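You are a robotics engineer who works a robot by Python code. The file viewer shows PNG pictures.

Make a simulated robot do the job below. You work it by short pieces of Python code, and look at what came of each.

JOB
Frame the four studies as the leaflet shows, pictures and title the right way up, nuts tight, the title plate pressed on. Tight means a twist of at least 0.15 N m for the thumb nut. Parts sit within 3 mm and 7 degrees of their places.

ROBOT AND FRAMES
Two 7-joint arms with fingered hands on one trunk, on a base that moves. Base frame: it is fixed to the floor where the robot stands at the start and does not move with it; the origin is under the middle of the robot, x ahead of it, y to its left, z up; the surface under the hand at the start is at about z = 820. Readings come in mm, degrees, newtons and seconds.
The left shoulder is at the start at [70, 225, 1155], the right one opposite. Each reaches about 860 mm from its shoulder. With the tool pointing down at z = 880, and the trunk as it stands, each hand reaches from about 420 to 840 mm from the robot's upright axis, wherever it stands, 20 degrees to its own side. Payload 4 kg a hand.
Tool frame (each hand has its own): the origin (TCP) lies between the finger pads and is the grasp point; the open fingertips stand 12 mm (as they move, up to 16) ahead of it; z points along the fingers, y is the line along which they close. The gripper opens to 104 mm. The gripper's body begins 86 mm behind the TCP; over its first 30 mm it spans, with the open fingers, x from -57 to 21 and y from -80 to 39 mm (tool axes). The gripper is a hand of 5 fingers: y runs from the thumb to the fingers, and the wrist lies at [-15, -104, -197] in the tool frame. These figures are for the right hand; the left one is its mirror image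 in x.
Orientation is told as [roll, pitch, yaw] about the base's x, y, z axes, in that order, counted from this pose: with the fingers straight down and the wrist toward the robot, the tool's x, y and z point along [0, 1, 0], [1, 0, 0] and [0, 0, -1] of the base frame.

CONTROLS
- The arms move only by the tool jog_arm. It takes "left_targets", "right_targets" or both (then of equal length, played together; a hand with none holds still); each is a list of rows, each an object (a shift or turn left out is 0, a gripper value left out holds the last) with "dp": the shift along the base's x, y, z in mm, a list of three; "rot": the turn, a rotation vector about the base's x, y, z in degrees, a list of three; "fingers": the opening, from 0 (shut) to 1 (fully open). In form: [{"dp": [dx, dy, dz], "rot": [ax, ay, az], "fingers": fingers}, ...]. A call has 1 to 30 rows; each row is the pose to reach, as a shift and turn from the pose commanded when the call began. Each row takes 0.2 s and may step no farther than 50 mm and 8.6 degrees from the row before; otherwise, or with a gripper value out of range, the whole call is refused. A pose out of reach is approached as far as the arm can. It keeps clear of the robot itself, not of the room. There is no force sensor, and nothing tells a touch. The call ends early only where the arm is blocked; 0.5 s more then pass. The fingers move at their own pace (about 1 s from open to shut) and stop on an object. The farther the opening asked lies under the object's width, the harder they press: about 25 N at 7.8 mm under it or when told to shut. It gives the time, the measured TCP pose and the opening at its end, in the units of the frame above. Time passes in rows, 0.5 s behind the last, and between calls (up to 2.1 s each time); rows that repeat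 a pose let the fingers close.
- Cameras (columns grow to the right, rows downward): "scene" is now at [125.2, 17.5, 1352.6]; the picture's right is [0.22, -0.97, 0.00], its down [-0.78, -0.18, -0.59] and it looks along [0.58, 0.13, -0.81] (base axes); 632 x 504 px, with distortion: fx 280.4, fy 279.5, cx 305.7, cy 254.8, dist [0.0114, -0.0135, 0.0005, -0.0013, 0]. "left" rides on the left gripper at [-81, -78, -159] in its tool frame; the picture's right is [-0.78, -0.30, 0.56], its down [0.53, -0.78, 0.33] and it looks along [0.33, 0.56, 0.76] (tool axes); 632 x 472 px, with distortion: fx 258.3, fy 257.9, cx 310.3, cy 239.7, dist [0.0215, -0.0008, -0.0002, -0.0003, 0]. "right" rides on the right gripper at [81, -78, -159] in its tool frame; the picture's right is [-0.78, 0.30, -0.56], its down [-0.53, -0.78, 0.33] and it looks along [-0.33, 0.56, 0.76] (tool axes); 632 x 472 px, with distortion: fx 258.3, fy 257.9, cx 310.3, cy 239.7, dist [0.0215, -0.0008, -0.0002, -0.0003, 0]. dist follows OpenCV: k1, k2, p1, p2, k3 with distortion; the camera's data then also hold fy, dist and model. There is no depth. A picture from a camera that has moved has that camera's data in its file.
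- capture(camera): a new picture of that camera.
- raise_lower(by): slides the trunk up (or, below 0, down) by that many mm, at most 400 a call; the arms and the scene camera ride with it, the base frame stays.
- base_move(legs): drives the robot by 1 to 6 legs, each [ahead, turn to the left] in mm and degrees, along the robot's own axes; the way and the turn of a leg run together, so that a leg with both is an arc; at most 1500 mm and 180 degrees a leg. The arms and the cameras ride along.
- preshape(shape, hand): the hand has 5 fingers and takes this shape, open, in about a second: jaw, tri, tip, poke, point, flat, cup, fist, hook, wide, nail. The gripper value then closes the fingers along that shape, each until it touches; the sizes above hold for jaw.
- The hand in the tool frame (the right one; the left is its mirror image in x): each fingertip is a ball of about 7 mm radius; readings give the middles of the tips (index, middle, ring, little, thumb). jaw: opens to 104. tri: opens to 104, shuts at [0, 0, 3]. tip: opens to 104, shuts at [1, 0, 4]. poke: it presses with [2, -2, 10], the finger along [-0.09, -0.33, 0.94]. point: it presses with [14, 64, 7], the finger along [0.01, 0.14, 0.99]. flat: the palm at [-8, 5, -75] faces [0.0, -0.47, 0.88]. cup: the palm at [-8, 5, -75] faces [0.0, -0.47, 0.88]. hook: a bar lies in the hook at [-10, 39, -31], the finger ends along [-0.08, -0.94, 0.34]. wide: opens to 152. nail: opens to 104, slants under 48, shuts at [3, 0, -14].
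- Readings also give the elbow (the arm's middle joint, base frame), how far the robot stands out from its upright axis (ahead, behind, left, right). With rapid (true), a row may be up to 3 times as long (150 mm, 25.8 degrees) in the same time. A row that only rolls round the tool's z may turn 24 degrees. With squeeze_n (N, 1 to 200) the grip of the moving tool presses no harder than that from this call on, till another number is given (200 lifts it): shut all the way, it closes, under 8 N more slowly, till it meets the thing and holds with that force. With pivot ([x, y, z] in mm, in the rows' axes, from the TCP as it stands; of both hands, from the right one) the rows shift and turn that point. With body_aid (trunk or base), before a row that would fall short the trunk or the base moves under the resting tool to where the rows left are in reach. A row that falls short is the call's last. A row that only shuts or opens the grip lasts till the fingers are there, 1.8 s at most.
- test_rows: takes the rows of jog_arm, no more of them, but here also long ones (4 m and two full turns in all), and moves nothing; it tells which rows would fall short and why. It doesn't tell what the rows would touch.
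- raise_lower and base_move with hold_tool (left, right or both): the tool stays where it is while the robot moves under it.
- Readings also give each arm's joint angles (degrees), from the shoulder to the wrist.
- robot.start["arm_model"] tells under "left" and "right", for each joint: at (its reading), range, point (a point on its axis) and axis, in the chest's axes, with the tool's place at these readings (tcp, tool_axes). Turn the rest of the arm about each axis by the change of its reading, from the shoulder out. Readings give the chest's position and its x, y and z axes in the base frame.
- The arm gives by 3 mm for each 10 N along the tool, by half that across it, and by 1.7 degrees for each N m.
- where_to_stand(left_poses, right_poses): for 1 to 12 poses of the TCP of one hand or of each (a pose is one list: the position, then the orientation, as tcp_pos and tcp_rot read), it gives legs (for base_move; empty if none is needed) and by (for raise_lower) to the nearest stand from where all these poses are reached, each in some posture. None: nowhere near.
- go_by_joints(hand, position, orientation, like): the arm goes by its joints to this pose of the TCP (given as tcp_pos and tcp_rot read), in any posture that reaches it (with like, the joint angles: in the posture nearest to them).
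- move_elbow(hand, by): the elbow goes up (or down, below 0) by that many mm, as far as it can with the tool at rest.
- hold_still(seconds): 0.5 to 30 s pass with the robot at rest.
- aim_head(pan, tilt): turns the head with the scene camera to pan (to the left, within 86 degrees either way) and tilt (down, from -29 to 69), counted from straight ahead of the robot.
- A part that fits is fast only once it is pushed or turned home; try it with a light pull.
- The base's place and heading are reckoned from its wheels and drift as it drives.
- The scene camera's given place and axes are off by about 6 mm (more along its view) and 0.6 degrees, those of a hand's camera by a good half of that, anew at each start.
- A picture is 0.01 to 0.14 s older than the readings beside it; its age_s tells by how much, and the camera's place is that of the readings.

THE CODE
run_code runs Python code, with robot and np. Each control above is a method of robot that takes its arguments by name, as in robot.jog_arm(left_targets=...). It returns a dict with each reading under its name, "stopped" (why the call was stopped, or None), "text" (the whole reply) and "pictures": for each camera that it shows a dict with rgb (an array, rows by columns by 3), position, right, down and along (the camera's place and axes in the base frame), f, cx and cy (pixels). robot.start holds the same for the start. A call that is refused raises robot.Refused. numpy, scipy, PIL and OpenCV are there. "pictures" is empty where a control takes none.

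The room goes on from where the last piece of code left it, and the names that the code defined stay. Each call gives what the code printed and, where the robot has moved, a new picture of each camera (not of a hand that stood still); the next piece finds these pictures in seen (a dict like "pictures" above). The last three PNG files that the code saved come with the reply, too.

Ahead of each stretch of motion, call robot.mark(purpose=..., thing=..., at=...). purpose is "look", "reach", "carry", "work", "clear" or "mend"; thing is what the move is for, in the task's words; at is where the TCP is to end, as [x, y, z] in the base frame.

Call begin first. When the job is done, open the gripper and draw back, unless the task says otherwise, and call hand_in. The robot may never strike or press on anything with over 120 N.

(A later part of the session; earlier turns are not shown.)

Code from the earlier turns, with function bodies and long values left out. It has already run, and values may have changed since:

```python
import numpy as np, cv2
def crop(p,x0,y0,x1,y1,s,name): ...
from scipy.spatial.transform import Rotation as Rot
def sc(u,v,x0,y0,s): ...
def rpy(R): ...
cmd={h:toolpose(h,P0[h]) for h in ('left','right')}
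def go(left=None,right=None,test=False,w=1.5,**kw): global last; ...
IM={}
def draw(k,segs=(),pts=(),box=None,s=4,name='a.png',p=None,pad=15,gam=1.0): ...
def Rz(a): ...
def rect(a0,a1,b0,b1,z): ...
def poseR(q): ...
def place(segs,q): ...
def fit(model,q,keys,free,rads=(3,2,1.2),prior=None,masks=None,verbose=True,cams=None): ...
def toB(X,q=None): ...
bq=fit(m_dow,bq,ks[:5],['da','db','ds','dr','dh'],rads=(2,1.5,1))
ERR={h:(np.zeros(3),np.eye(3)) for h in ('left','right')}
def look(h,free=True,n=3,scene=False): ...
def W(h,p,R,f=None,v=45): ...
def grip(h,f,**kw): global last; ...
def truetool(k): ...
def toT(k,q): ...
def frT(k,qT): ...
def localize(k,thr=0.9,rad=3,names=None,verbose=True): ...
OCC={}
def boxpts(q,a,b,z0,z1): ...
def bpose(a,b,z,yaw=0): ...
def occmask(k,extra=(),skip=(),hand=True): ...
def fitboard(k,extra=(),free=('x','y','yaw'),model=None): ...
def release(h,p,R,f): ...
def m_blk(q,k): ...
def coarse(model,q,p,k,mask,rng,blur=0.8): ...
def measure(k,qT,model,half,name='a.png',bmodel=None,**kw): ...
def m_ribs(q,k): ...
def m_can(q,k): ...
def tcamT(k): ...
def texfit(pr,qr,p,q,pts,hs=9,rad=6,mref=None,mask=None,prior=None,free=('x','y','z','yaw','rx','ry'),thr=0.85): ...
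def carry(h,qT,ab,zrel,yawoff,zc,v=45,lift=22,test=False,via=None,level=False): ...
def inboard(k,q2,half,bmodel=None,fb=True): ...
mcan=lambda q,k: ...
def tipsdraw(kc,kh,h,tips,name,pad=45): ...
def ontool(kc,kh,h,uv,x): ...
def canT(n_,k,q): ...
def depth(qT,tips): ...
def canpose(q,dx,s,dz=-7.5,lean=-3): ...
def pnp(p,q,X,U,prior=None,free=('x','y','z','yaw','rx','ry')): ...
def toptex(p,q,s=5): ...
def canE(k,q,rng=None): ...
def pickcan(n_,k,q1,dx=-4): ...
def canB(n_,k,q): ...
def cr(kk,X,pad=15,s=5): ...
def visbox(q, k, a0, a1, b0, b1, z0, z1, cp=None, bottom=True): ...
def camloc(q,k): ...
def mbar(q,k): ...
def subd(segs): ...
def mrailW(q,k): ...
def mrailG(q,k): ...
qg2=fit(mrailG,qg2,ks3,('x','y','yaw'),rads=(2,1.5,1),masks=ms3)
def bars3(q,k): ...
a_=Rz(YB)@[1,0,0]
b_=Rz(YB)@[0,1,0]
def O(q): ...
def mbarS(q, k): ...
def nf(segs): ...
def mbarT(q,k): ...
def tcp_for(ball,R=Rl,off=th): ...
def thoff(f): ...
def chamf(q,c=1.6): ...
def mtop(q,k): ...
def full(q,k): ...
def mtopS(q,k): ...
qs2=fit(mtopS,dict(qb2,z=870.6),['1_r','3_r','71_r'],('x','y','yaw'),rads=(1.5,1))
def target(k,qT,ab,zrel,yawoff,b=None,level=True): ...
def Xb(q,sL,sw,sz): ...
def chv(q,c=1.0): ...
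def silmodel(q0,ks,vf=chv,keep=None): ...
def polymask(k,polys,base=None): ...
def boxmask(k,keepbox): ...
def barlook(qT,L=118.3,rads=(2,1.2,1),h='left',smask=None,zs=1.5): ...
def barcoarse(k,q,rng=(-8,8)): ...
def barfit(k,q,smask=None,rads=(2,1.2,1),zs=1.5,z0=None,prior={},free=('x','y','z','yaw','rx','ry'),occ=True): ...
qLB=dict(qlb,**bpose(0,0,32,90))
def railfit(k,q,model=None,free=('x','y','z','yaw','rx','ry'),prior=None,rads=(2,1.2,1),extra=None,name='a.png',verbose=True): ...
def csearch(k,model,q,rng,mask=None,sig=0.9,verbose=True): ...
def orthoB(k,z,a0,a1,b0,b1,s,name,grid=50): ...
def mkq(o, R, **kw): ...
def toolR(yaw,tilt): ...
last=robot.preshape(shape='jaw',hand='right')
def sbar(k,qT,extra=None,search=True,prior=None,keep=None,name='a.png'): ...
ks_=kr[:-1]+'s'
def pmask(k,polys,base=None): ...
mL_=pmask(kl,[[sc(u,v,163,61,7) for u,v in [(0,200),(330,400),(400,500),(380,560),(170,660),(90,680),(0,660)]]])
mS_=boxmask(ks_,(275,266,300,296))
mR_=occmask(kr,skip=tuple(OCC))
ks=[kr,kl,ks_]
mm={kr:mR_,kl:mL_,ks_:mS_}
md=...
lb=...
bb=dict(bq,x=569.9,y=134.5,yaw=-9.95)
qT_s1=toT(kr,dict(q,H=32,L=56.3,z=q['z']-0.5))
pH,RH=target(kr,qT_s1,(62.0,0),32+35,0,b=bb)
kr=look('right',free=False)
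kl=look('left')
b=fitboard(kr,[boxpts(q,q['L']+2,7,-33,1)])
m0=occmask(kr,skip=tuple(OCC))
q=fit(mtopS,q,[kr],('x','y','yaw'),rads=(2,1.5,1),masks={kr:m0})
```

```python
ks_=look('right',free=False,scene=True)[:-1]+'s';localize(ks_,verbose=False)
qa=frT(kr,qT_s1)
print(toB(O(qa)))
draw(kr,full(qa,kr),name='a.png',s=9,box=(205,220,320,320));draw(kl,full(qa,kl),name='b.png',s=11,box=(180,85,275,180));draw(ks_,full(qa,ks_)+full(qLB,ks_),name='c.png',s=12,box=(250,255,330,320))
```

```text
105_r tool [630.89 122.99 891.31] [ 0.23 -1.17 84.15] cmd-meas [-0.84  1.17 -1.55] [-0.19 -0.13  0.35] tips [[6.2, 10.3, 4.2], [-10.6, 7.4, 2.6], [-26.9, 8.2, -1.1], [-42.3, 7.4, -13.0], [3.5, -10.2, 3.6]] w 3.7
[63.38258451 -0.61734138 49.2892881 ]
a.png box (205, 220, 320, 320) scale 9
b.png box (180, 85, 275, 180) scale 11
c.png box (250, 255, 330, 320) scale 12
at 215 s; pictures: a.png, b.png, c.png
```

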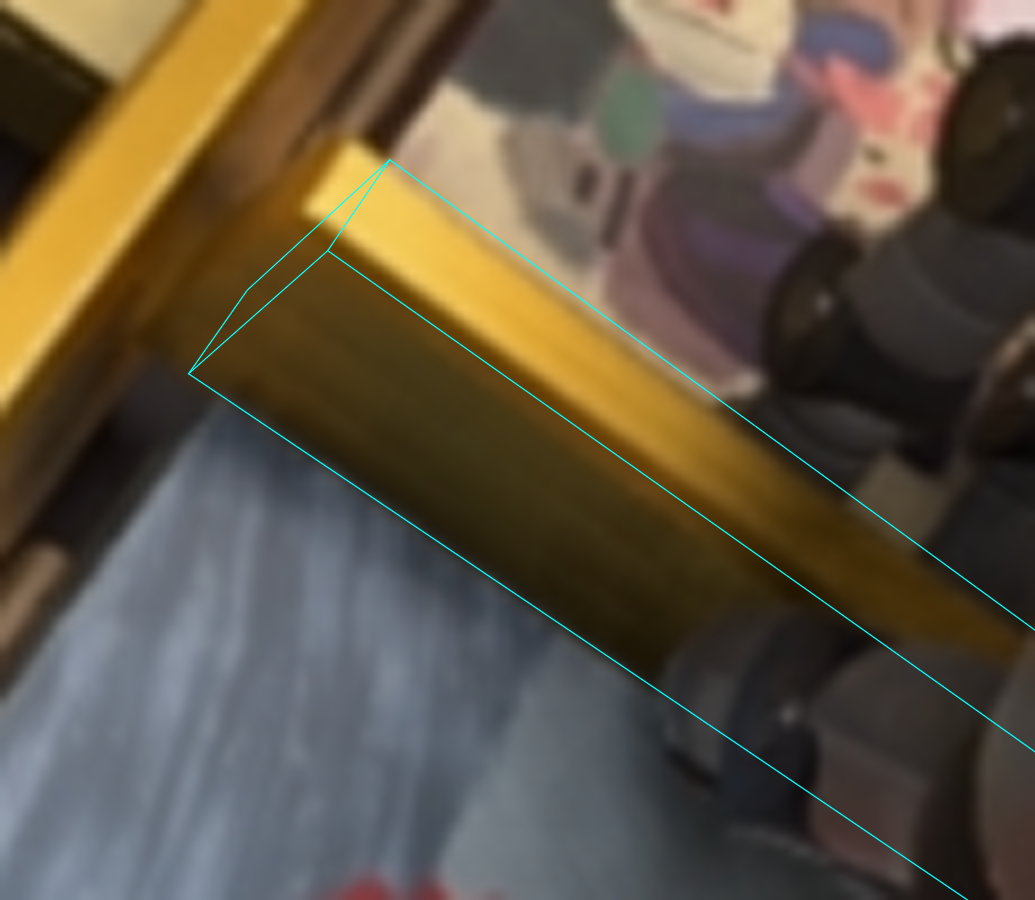

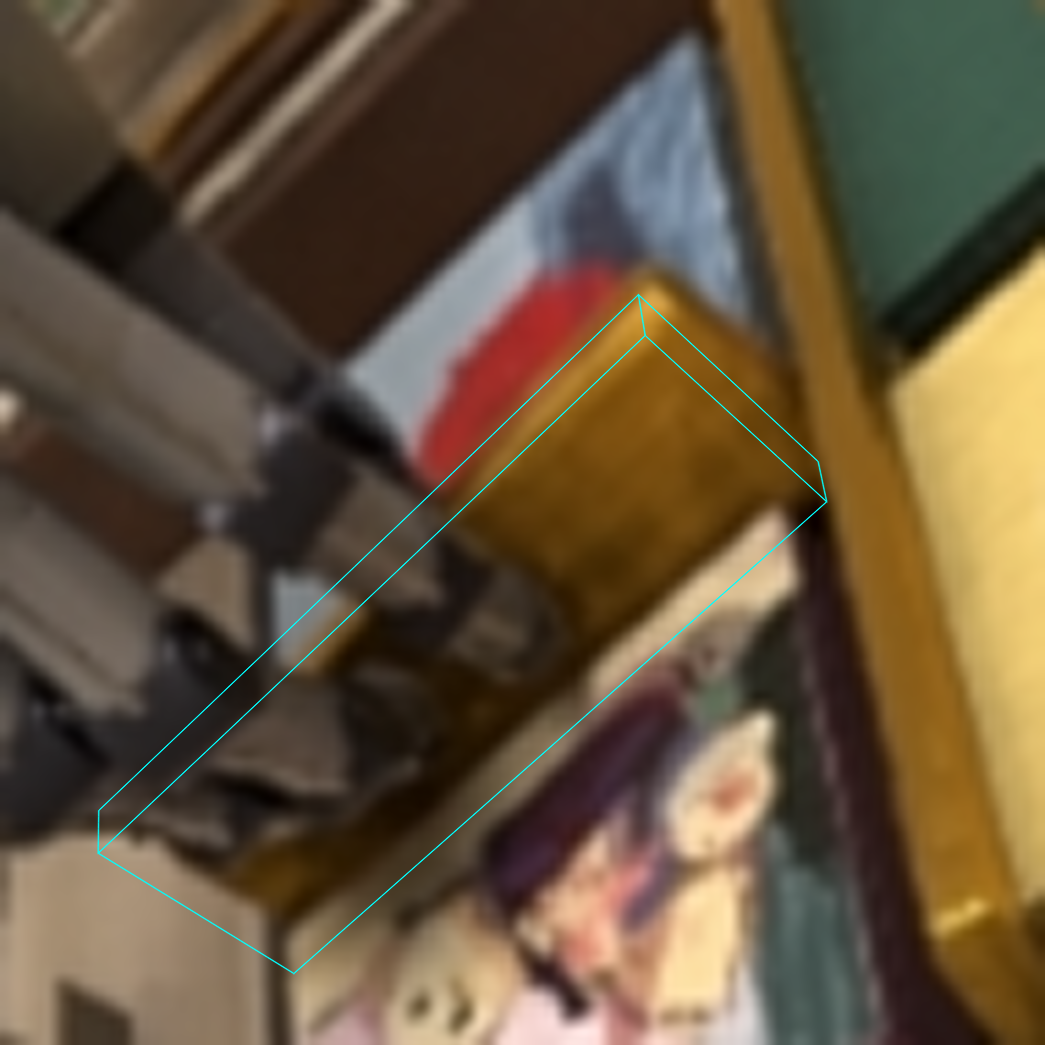

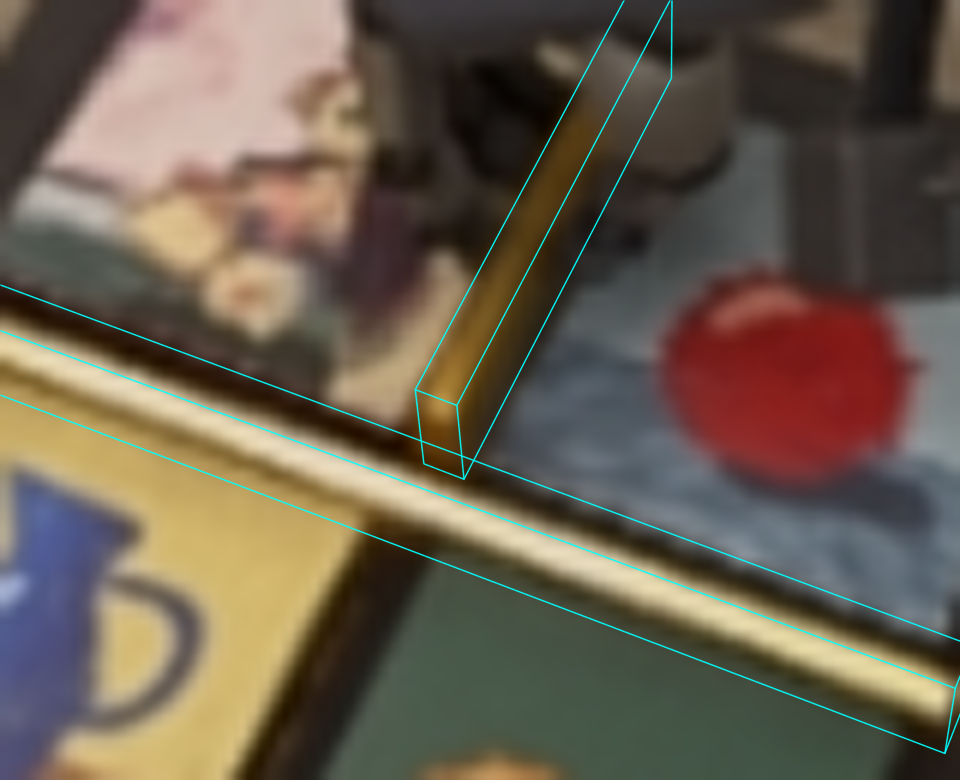

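```python
robot.mark(purpose='mend',thing='short gold bar',at=[float(v) for v in cmd['right'][0]+3.5*a_])
go(right=[(cmd['right'][0]+3.5*a_+[0,0,0.5],None,None,2)],w=0.5)
kr=look('right',free=False,scene=True);localize(kr);kl=look('left');localize(kl);ks_=kr[:-1]+'s';localize(ks_,verbose=False)
qa=frT(kr,dict(qT_s1,y=qT_s1['y']+3));print(toB(O(qa)))
draw(kr,full(qa,kr)+list(place(mtopS(lb,0),lb)),name='a.png',s=9,box=(205,220,320,320));draw(kl,full(qa,kl)+list(place(mtopS(lb,0),lb)),name='b.png',s=11,box=(180,85,275,180))
```

```text
right cmd [633.5 123.6 890.3] [ 0.1 -1.  84.5] read [635.2, 125.3, 889.4] [0.0, -1.2, 84.2] grip 3.4 q [64.3, 7.6, -91.6, 70.0, 85.0, -41.8, -28.5] t 215.6
106_r tool [634.14 123.09 889.05] [ 0.16 -1.06 84.16] cmd-meas [-0.63  0.47  1.21] [-0.08 -0.08  0.35] tips [[7.6, 9.8, 4.3], [-10.6, 7.4, 2.6], [-26.9, 8.2, -1.1], [-42.3, 7.4, -13.0], [3.3, -9.8, 2.8]] w 3.4
no landmarks
107_l tool [584.46 428.63 904.29] [  0.11  -0.03 -96.32] cmd-meas [-0.67 -1.79  1.69] [-0.14  0.18  0.34] tips [[-8.2, 30.2, 3.8], [7.7, 31.3, 4.3], [25.4, -7.2, -56.1], [36.4, -8.5, -62.1], [0.7, -30.8, 3.0]] w 46.6
107_l loc [-0.05  0.49  0.06  0.01 -0.03  0.05] [0.35 0.38 0.62] ['n1', 'h6', 'lf0', 'lf1', 'lf2'] 0.13
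[63.56243593 -0.16795298 47.03974619]
a.png box (205, 220, 320, 320) scale 9
b.png box (180, 85, 275, 180) scale 11
at 216 s; pictures: scene, right, a.png, b.png
```

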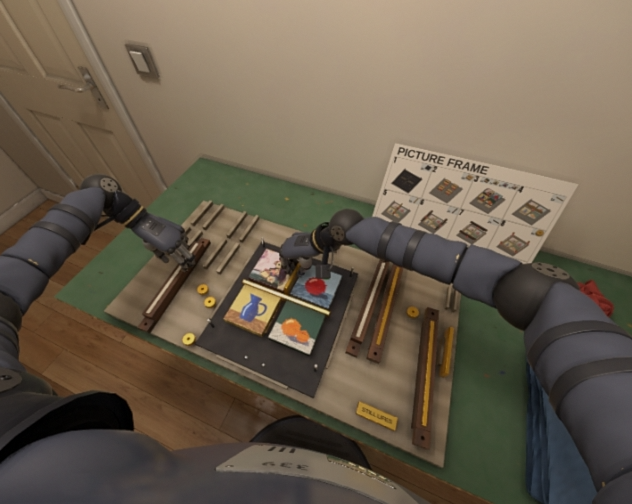

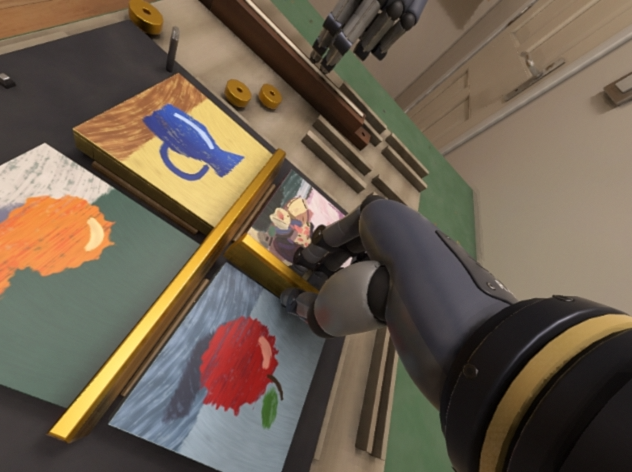

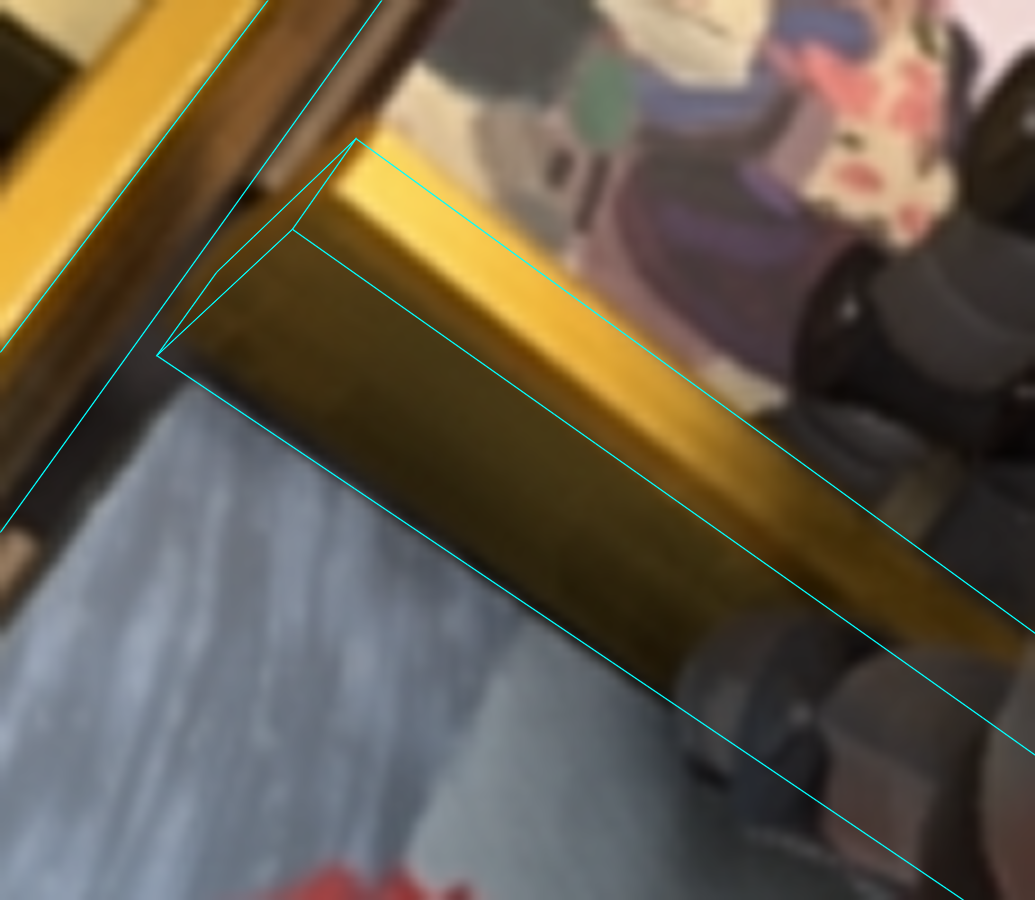

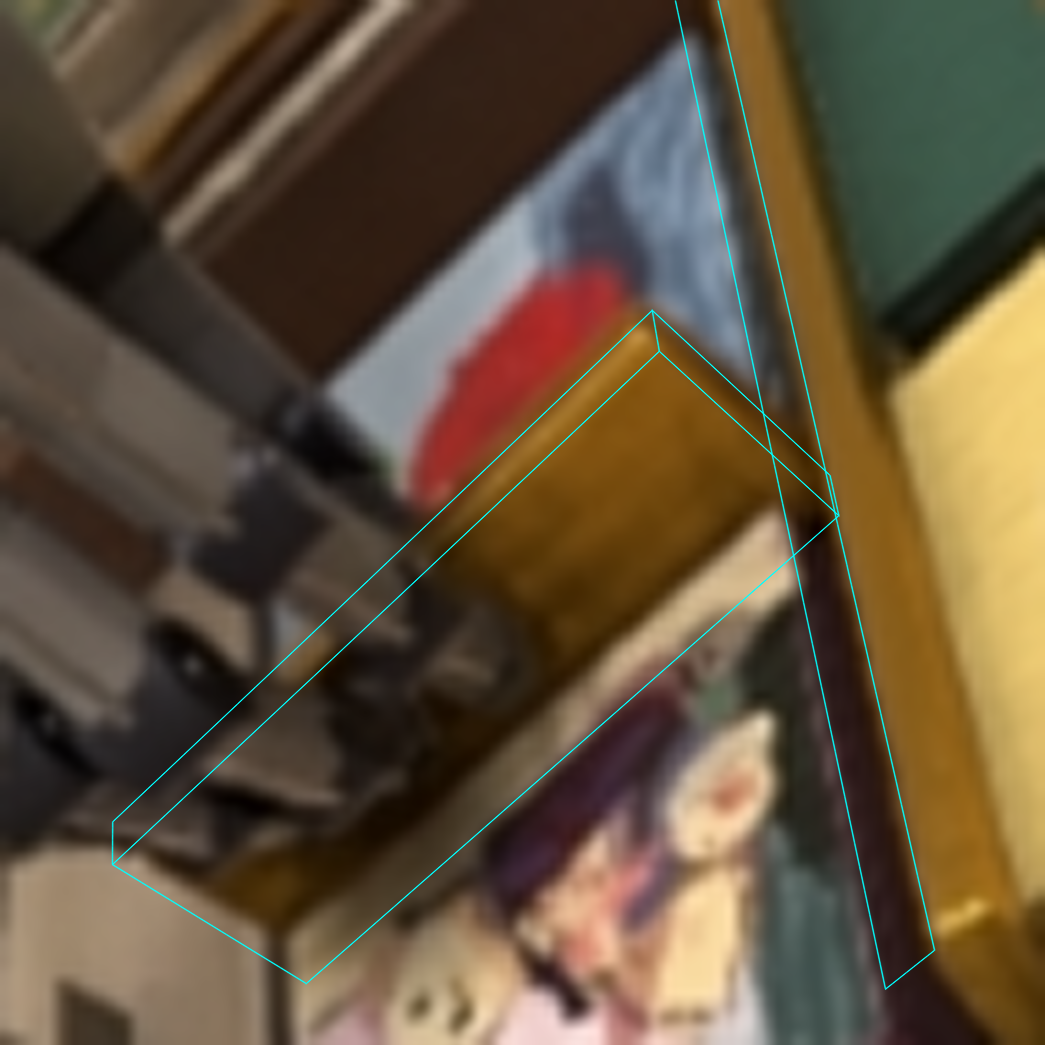

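```python
def both(q0,kr,kl):
    ms_=silmodel(q0,[kl],keep=lambda A,B:max(A[2],B[2])>-10)
    return lambda q,k:(mtopS(q,k) if k==kr else ms_(q,k))
mL_=pmask(kl,[[sc(u,v,180,85,11) for u,v in [(0,100),(420,480),(560,640),(520,740),(230,890),(0,860)]],[sc(u,v,180,85,11) for u,v in [(740,380),(860,380),(860,560),(760,560)]],[sc(u,v,180,85,11) for u,v in [(260,920),(330,920),(330,1000),(260,1000)]]])
md=both(qa,kr,kl);q=fit(md,qa,[kr,kl],('x','y','z','yaw','ry'),rads=(2,1.5,1),masks={kr:occmask(kr,skip=tuple(OCC)),kl:mL_},prior={'ry':(0,2),'z':(qa['z'],2)})
print(toB(O(q)),{a:round(float(toT(kr,q)[a]),2) for a in ('x','y','z','yaw','rx','ry')})
# canvases as a local reference for this picture
def mcans(q,k):
    s=[]
    for a,b in((60,60),(60,-60),(-60,-60),(-60,60)): s+=subd(rect(a-51.1,a+51.1,b-51.1,b+51.1,23.3))
    return s
cb=fit(mcans,dict(bq,rx=0,ry=0),[kr],('x','y','z','yaw'),rads=(2,1.5,1),masks={kr:occmask(kr,[boxpts(q,58,6,-32,0),boxpts(dict(qLB,x=qLB['x']-3),120,9,-32,0)],skip=tuple(OCC))});print(toB(O(q),cb))
draw(kr,list(place(md(q,kr),q))+list(place(mcans(cb,0),cb)),name='a.png',s=4,box=(100,120,340,400));draw(kl,list(place(md(q,kl),q)),name='b.png',s=11,box=(180,85,275,180))
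```

```text
{'x': (630.01, 0.21), 'y': (123.99, 0.33), 'z': (894.76, 0.57), 'yaw': (-10.83, 0.46), 'ry': (-0.29, 0.81)} {'106_r': (54, 0.27), '107_l': (18, 0.28)}
[61.14252457 -0.09633191 47.4589206 ] {'x': 0.58, 'y': 4.22, 'z': 5.69, 'yaw': -94.98, 'rx': -0.88, 'ry': -0.55}
{'x': (569.61, 0.04), 'y': (135.55, 0.03), 'z': (846.79, 0.05), 'yaw': (-10.34, 0.02)} {'106_r': (363, 0.24)}
[61.49422338 -0.52517897 47.9659868 ]
a.png box (100, 120, 340, 400) scale 4
b.png box (180, 85, 275, 180) scale 11
at 216 s; pictures: a.png, b.png
```

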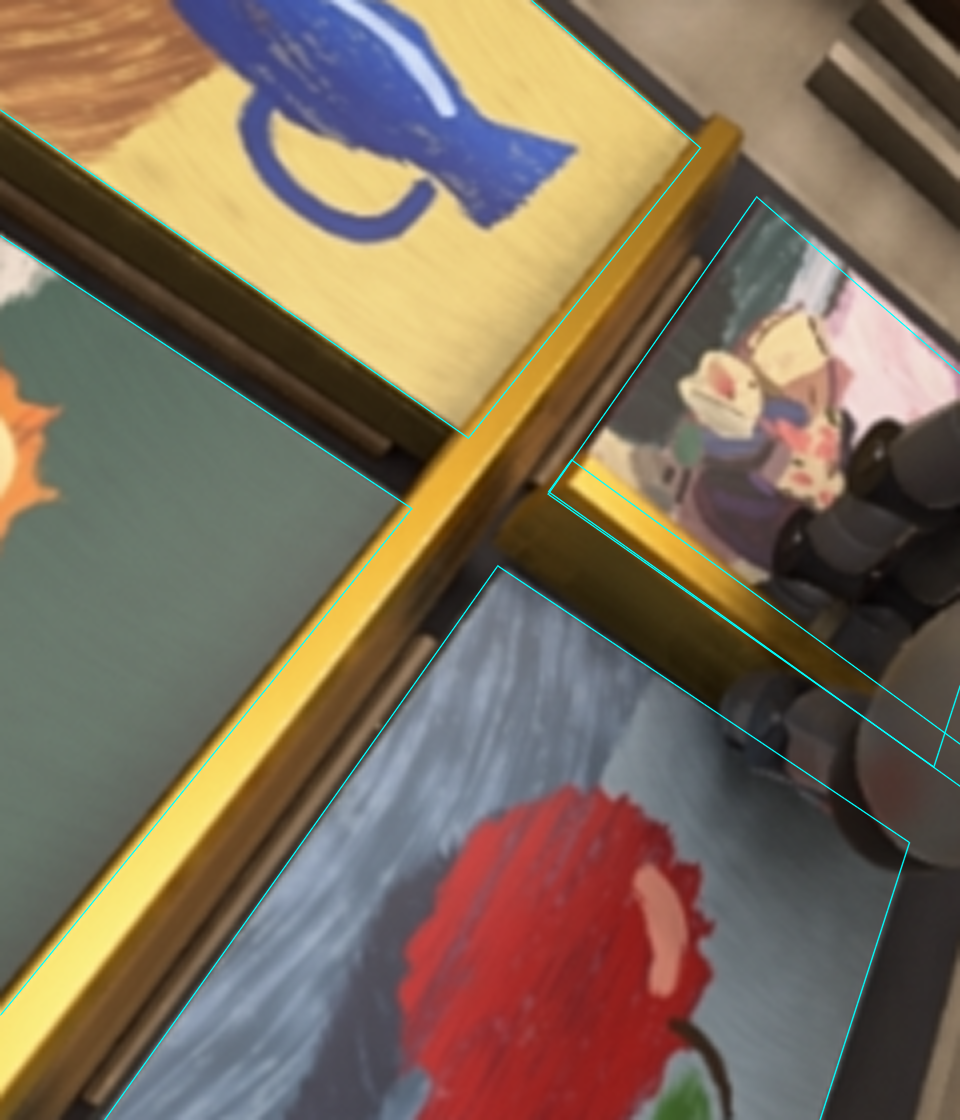

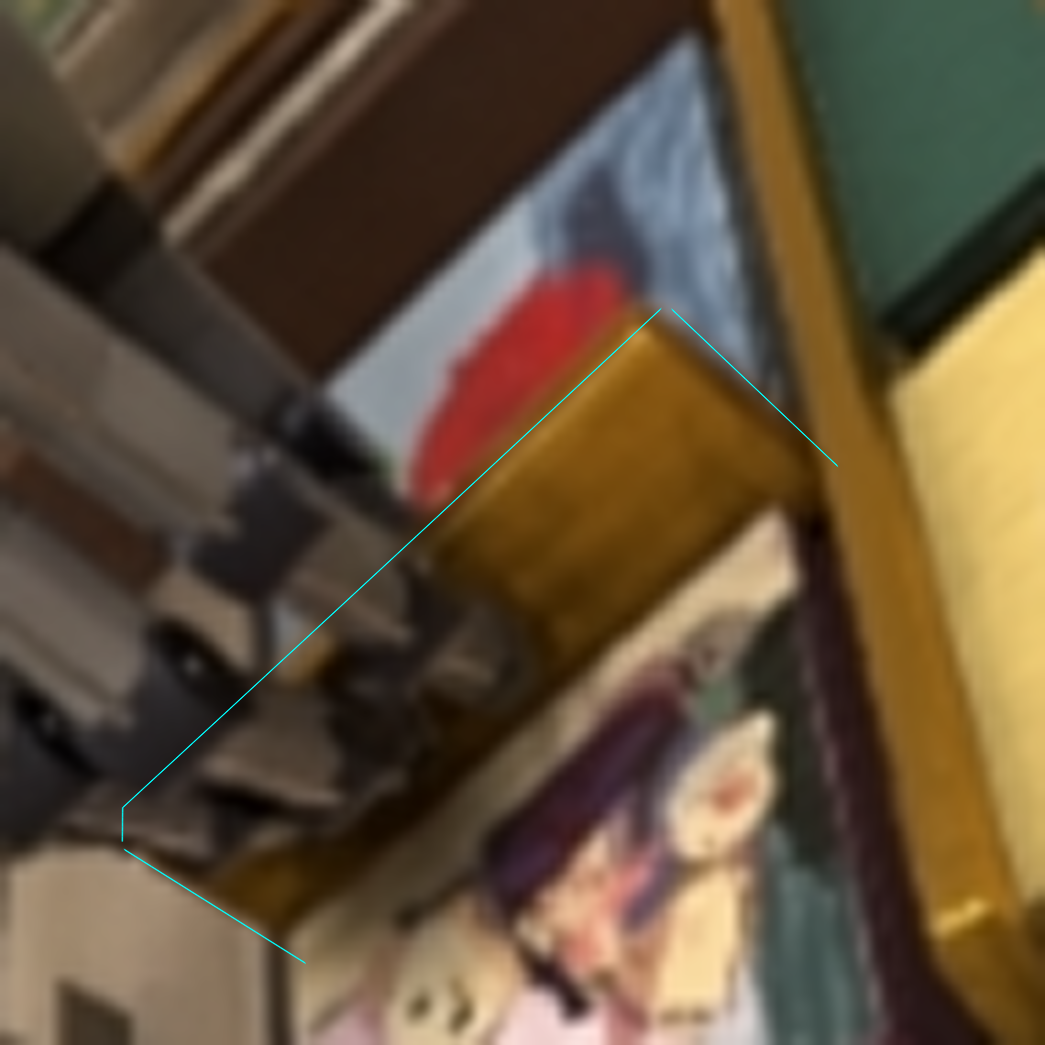

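```python
p0=cmd['right'][0]-2.0*a_-0.4*b_;Rn=Rz(1.3)@cmd['right'][1]
robot.mark(purpose='carry',thing='short gold bar',at=[float(v) for v in p0+[0,0,-5]])
go(right=[(p0+[0,0,-1],Rn,None,2),(p0+[0,0,-5.2],Rn,None,3)],w=0.5)
robot.mark(purpose='clear',thing='short gold bar',at=[float(v) for v in p0+[0,0,25]])
grip('right',0.17)
go(right=[(p0+[0,0,28],Rn,0.3,12)],w=0.5)
kr=look('right',scene=True);localize(kr);kl=look('left');localize(kl);ks_=kr[:-1]+'s';localize(ks_,verbose=False)
qS1=dict(bpose(61.6,0,32),L=56.3,w=4.7,H=32)
draw(kr,full(qS1,kr)+list(place(mtopS(lb,0),lb)),name='a.png',s=7,box=(205,220,340,340));draw(kl,full(qS1,kl)+list(place(mtopS(lb,0),lb)),name='b.png',s=11,box=(180,85,275,180))
```

```text
right cmd [631.5 123.5 885.1] [ 0.1 -1.  85.8] read [632.4, 124.5, 885.9] [0.1, -1.2, 85.6] grip 3.4 q [63.6, 7.3, -91.2, 69.1, 86.0, -42.2, -31.2] t 216.7
right grip 19.7 [[6.1, 16.1, 3.4], [-11.0, 16.1, 4.5], [-28.0, 17.5, 0.2], [-42.0, 17.8, -12.6], [-1.0, -19.5, 3.2]] [631.1, 123.7, 886.5] None t 218.3
right cmd [631.5 123.5 918.3] [ 0.1 -1.  85.8] read [632.4, 123.6, 917.6] [0.1, -1.2, 85.6] grip 29.2 q [66.5, 8.8, -90.2, 73.6, 85.2, -44.6, -27.1] t 219.5
108_r tool [630.3  122.19 919.2 ] [ 0.17 -1.11 85.5 ] cmd-meas [ 1.16  1.32 -0.95] [-0.13 -0.09  0.31] tips [[6.1, 22.1, 4.6], [-11.2, 23.5, 4.0], [-28.2, 23.6, -0.2], [-41.7, 25.0, -12.0], [-0.4, -22.5, 2.7]] w 29.2
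no landmarks
109_l tool [584.45 428.61 904.4 ] [  0.11  -0.03 -96.32] cmd-meas [-0.66 -1.77  1.59] [-0.13  0.18  0.34] tips [[-8.2, 30.2, 3.8], [7.7, 31.3, 4.3], [25.4, -7.2, -56.1], [36.4, -8.5, -62.1], [0.7, -30.8, 3.0]] w 46.6
109_l loc [ 0.05  0.41 -0.01  0.02 -0.04  0.06] [0.35 0.38 0.62] ['n1', 'h6', 'lf0', 'lf1', 'lf2'] 0.12
a.png box (205, 220, 340, 340) scale 7
b.png box (180, 85, 275, 180) scale 11
at 220 s; pictures: scene, right, a.png, b.png
```

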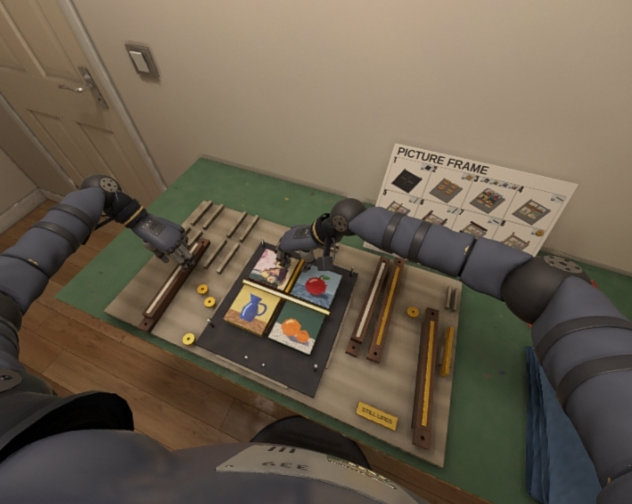

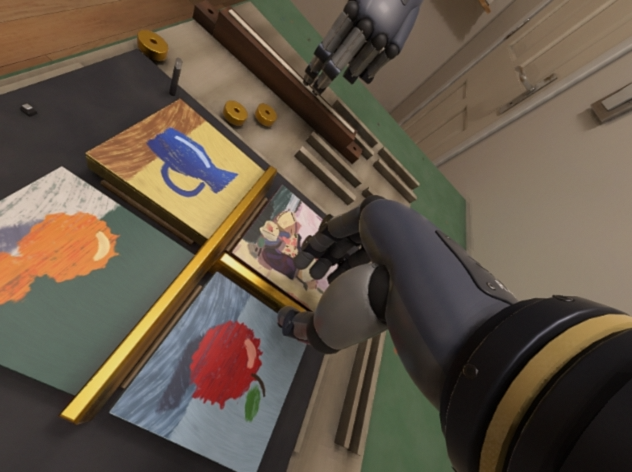

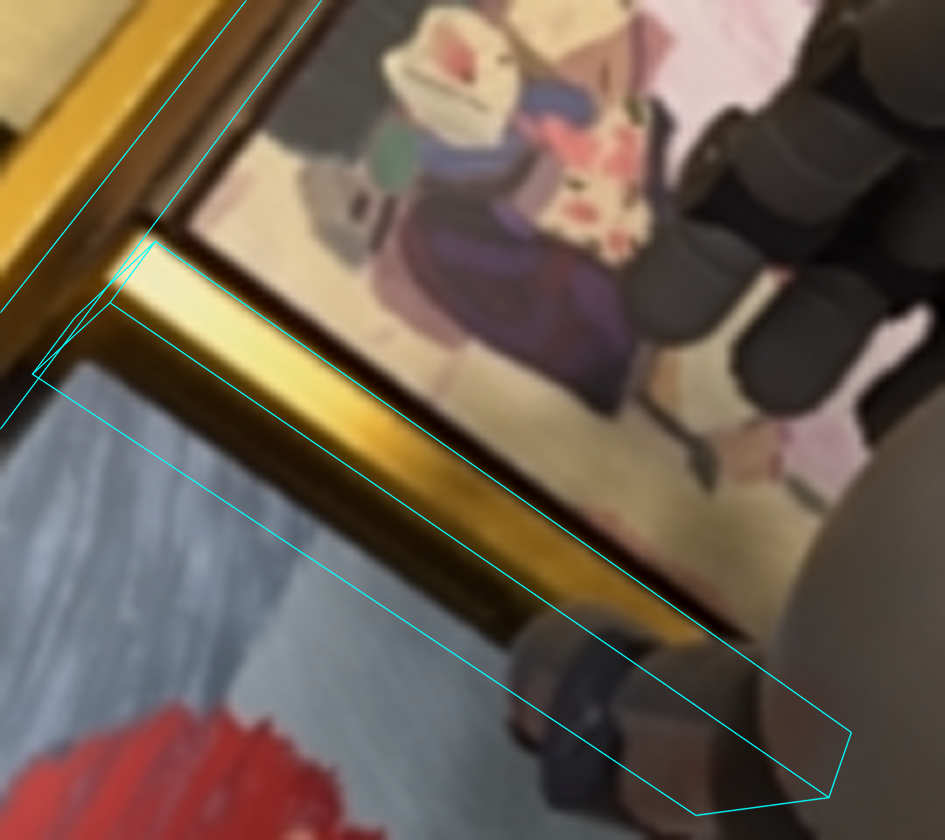

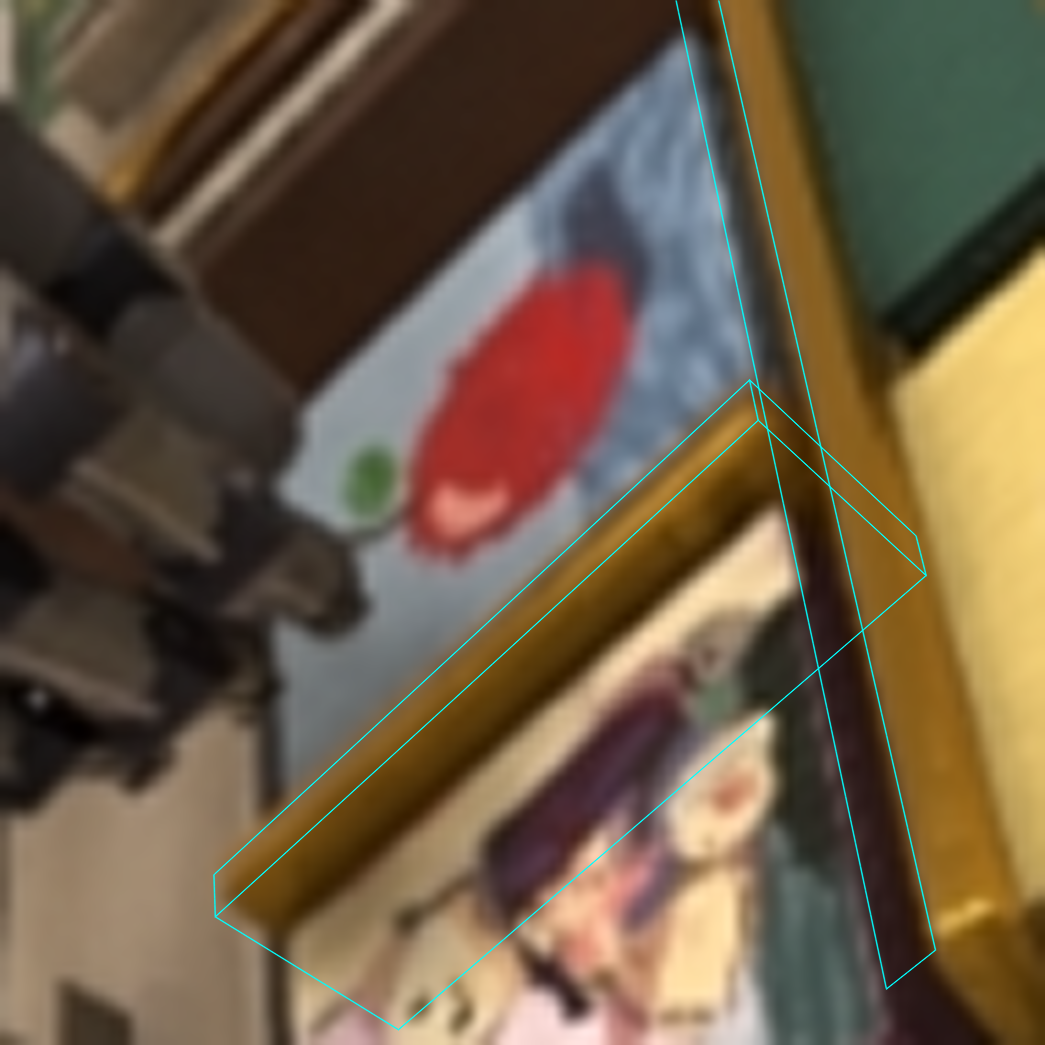

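```python
OCC['s1']=boxpts(qS1,57,5.5,-32,0)
ERR['right']=(np.array([0.3,1.2,-0.2]),Rot.from_rotvec([-0.15,-0.05,0.15],degrees=True).as_matrix())
qs2=dict(qs2,z=870.8,w=4.7)
pg=O(qs2)+[0,0,-2.8]-1.5*b_
robot.mark(purpose='reach',thing='second short gold bar',at=[float(v) for v in pg])
go(right=[W('right',pg+[15,60,62],80.1,0.22,45),W('right',pg+[0,0,24],80.1,0.22,25)])
kr=look('right');localize(kr)
q=fit(mtopS,qs2,[kr],('x','y','yaw'),rads=(2,1.5,1),masks={kr:occmask(kr,skip=tuple(OCC))})
t,R=truetool(kr);print([(poseR(q).T@(t+R@np.array(x)-O(q))).round(1) for x in last['right_fingertips']])
draw(kr,full(q,kr),name='a.png',s=6,pad=40)
```

```text
right cmd [ 518.3 -257.7  891.8] [-0.1  0.1 80.2] read [518.5, -258.5, 890.7] [-0.2, 0.2, 80.5] grip 24.4 q [57.1, 71.4, -91.9, 108.3, 104.4, -37.8, -62.5] t 222.4
110_r tool [ 517.58 -259.5   890.51] [-0.07  0.29 80.33] cmd-meas [0.7  1.75 1.29] [ 0.15 -0.03 -0.08] tips [[5.8, 18.1, 3.8], [-10.9, 19.3, 4.0], [-28.0, 19.1, -0.1], [-41.8, 22.2, -12.4], [-0.3, -20.0, 2.3]] w 24.4
110_r loc [ 0.43 -0.66  0.46 -0.   -0.02 -0.01] [0.4  0.48 0.45] ['h6', 'w6', 'ttl'] 0.31
{'x': (518.54, 0.17), 'y': (-257.69, 0.07), 'yaw': (-9.94, 0.12)} {'110_r': (84, 0.29)}
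[array([-5.9, 15.5, 16.3]), array([10.8, 16.8, 16.1]), array([27.9, 16.7, 20.2]), array([41.6, 19.9, 32.5]), array([  0.4, -22.5,  18. ])]
a.png box [173, 209, 380, 367] scale 5
at 222 s; pictures: scene, right, a.png
```

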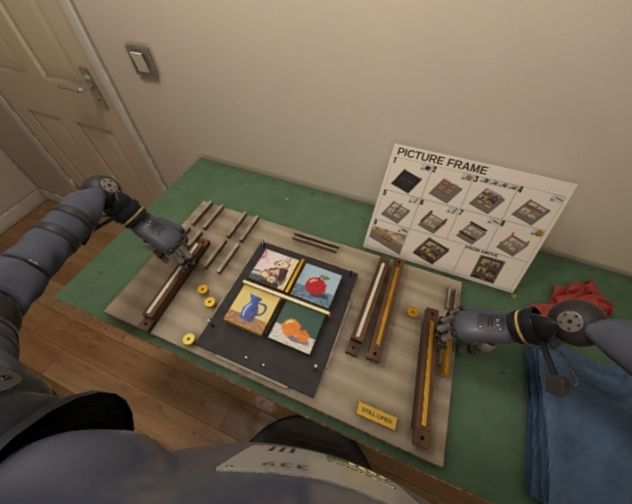

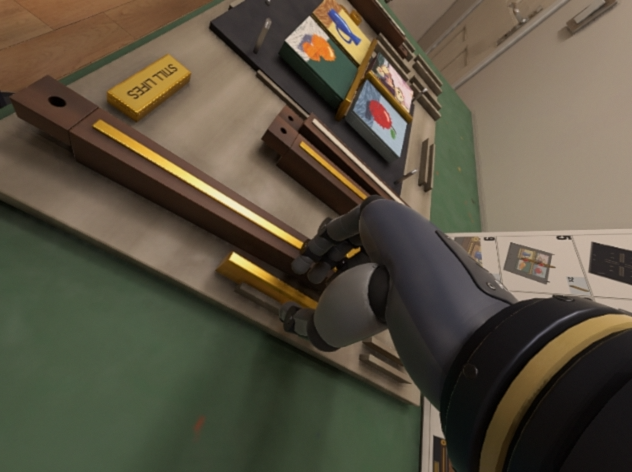

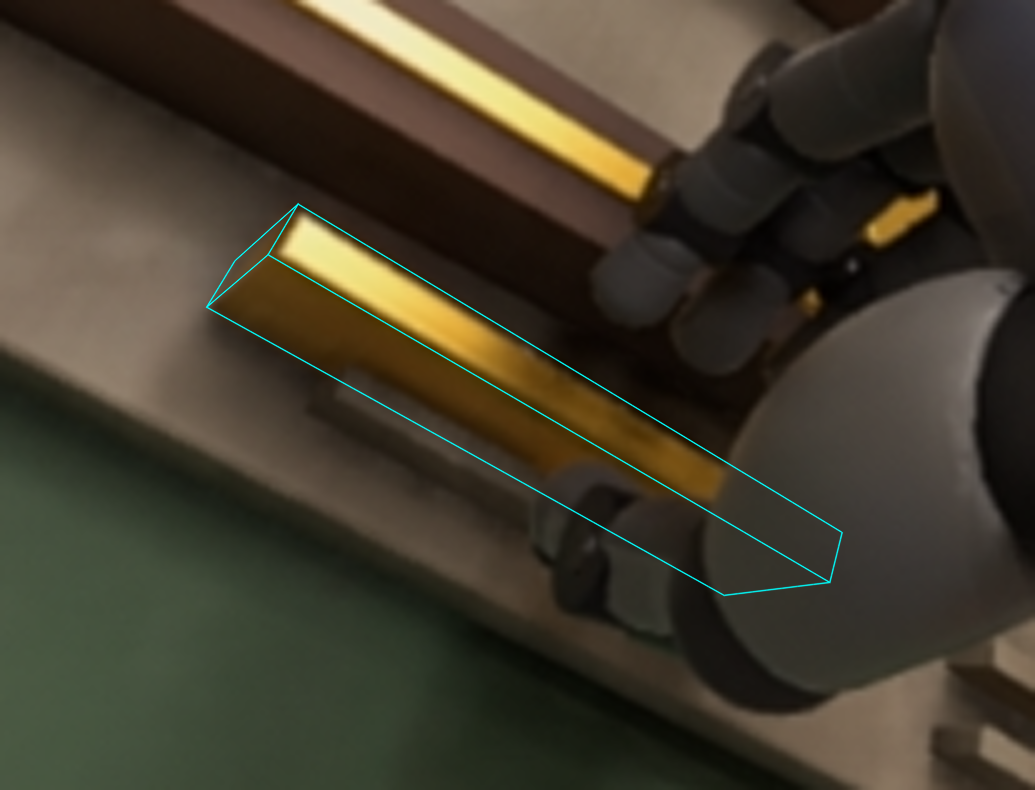

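```python
qs2=q
go(right=[(cmd['right'][0]+1.3*b_+[0,0,-23.6],None,None,9)],w=0.5)
grip('right',0.0)
kr=look('right',free=False);localize(kr)
q=fit(mtopS,qs2,[kr],('x','y','yaw'),rads=(2,1.5,1),masks={kr:occmask(kr,skip=tuple(OCC))})
qT_s2=toT(kr,q);print({a:round(float(qT_s2[a]),2) for a in ('x','y','z','yaw','rx','ry')})
t,R=truetool(kr);print([(poseR(q).T@(t+R@np.array(x)-O(q))).round(1) for x in last['right_fingertips']])
draw(kr,full(q,kr),name='a.png',s=6,pad=40)
pH,RH=target(kr,dict(qT_s2,yaw=-94),(-71.6,0),32+34,0,b=bb);print(pH,rpy(RH))
pr0=cmd['right'][0].copy()
Rr=[(pr0+[0,0,12],None,None,6),(pr0+[-1,4,56],None,None,20),(pH+[-3,-110,14],RH,None,36),(pH,RH,None,25)]
go(right=Rr,test=True)
```

```text
right cmd [ 518.5 -256.5  868.2] [-0.1  0.1 80.2] read [519.2, -256.3, 874.2] [-0.6, -0.5, 80.4] grip 23.6 q [54.7, 69.8, -91.8, 106.0, 105.4, -35.7, -65.2] t 223.7
right grip 7.4 [[6.7, 5.6, 5.7], [-10.6, 11.2, 1.8], [-28.1, 6.1, 0.2], [-43.5, 6.5, -11.8], [-0.2, -15.7, 3.6]] [518.4, -254.3, 873.5] None t 225.0
111_r tool [ 518.81 -254.77  874.57] [-0.6  -0.58 80.26] cmd-meas [-0.3  -1.7  -6.37] [-0.62  0.64 -0.01] tips [[6.7, 5.6, 5.7], [-10.6, 11.2, 1.8], [-28.1, 6.1, 0.2], [-43.5, 6.5, -11.8], [-0.2, -15.7, 3.6]] w 7.4
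111_r loc [ 0.7   0.07  0.17  0.03  0.04 -0.06] [0.37 0.52 0.47] ['h5', 'w5', 'lf2'] 0.15
{'x': (518.96, 0.16), 'y': (-257.35, 0.08), 'yaw': (-10.47, 0.13)} {'111_r': (77, 0.25)}
{'x': -2.71, 'y': 0.08, 'z': -3.87, 'yaw': -90.67, 'rx': -0.61, 'ry': 0.55}
[array([-6.7,  8.3, -1.8]), array([10.5, 14. ,  2.3]), array([28. ,  9.1,  4. ]), array([43.3,  9.5, 16.2]), array([  0.4, -13. ,   0.1])]
a.png box [176, 207, 391, 372] scale 5
[498.74251776 147.78515919 910.69847199] [-0.10885094  0.17260573 84.10172767]
19 rows: every row is in reach
at 225 s; pictures: scene, right, a.png
```

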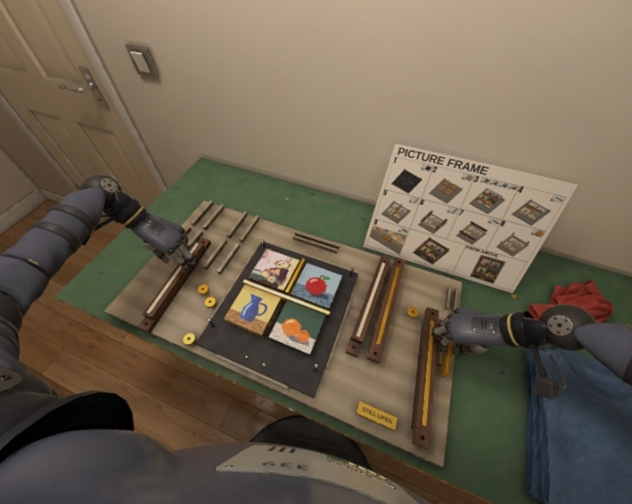

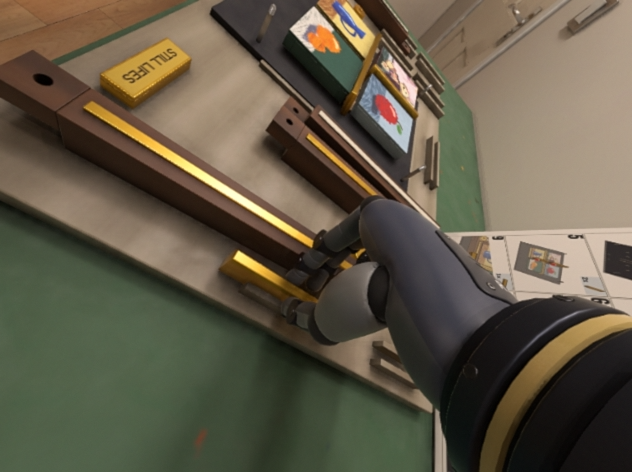

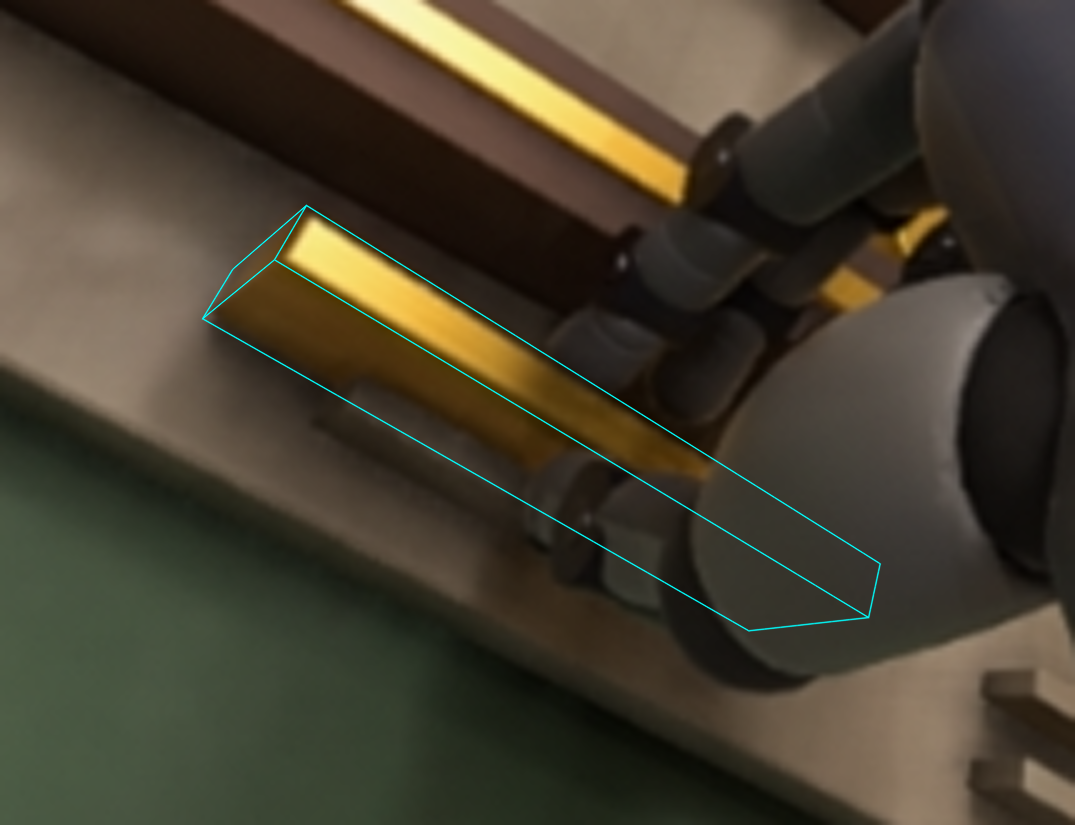

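```python
m0=occmask(kr,[boxpts(qs2,58,6,-32,0)],skip=tuple(OCC))
g=fit(mrailG,qg2,[kr],('x','y','yaw'),rads=(3,2,1),masks={kr:m0});print(toB(O(g)),toB(O(qg2)),toB(O(q)))
g0=fit(mrailG,qg2,['110_r'],('x','y','yaw'),rads=(3,2,1),masks={'110_r':m0});print(toB(O(g0)))
draw(kr,list(place(mrailG(g,0),g))+full(q,kr),box=(200,190,400,350),s=6,name='a.png',gam=0.6)
crop(IM['75_r'],365,50,450,135,12,'b.png')
```

```text
{'x': (467.0, 0.08), 'y': (-200.32, 0.07), 'yaw': (-9.13, 0.05)} {'111_r': (216, 0.4)}
[ -43.37124232 -347.69336494   23.9       ] [ -43.12445215 -348.82410543   23.9       ] [  17.65990024 -394.88962057   23.5       ]
{'x': (467.69, 0.08), 'y': (-201.41, 0.06), 'yaw': (-8.82, 0.04)} {'110_r': (220, 0.41)}
[ -42.50840693 -348.65089342   23.9       ]
a.png box (200, 190, 400, 350) scale 6
at 225 s; pictures: a.png, b.png
```

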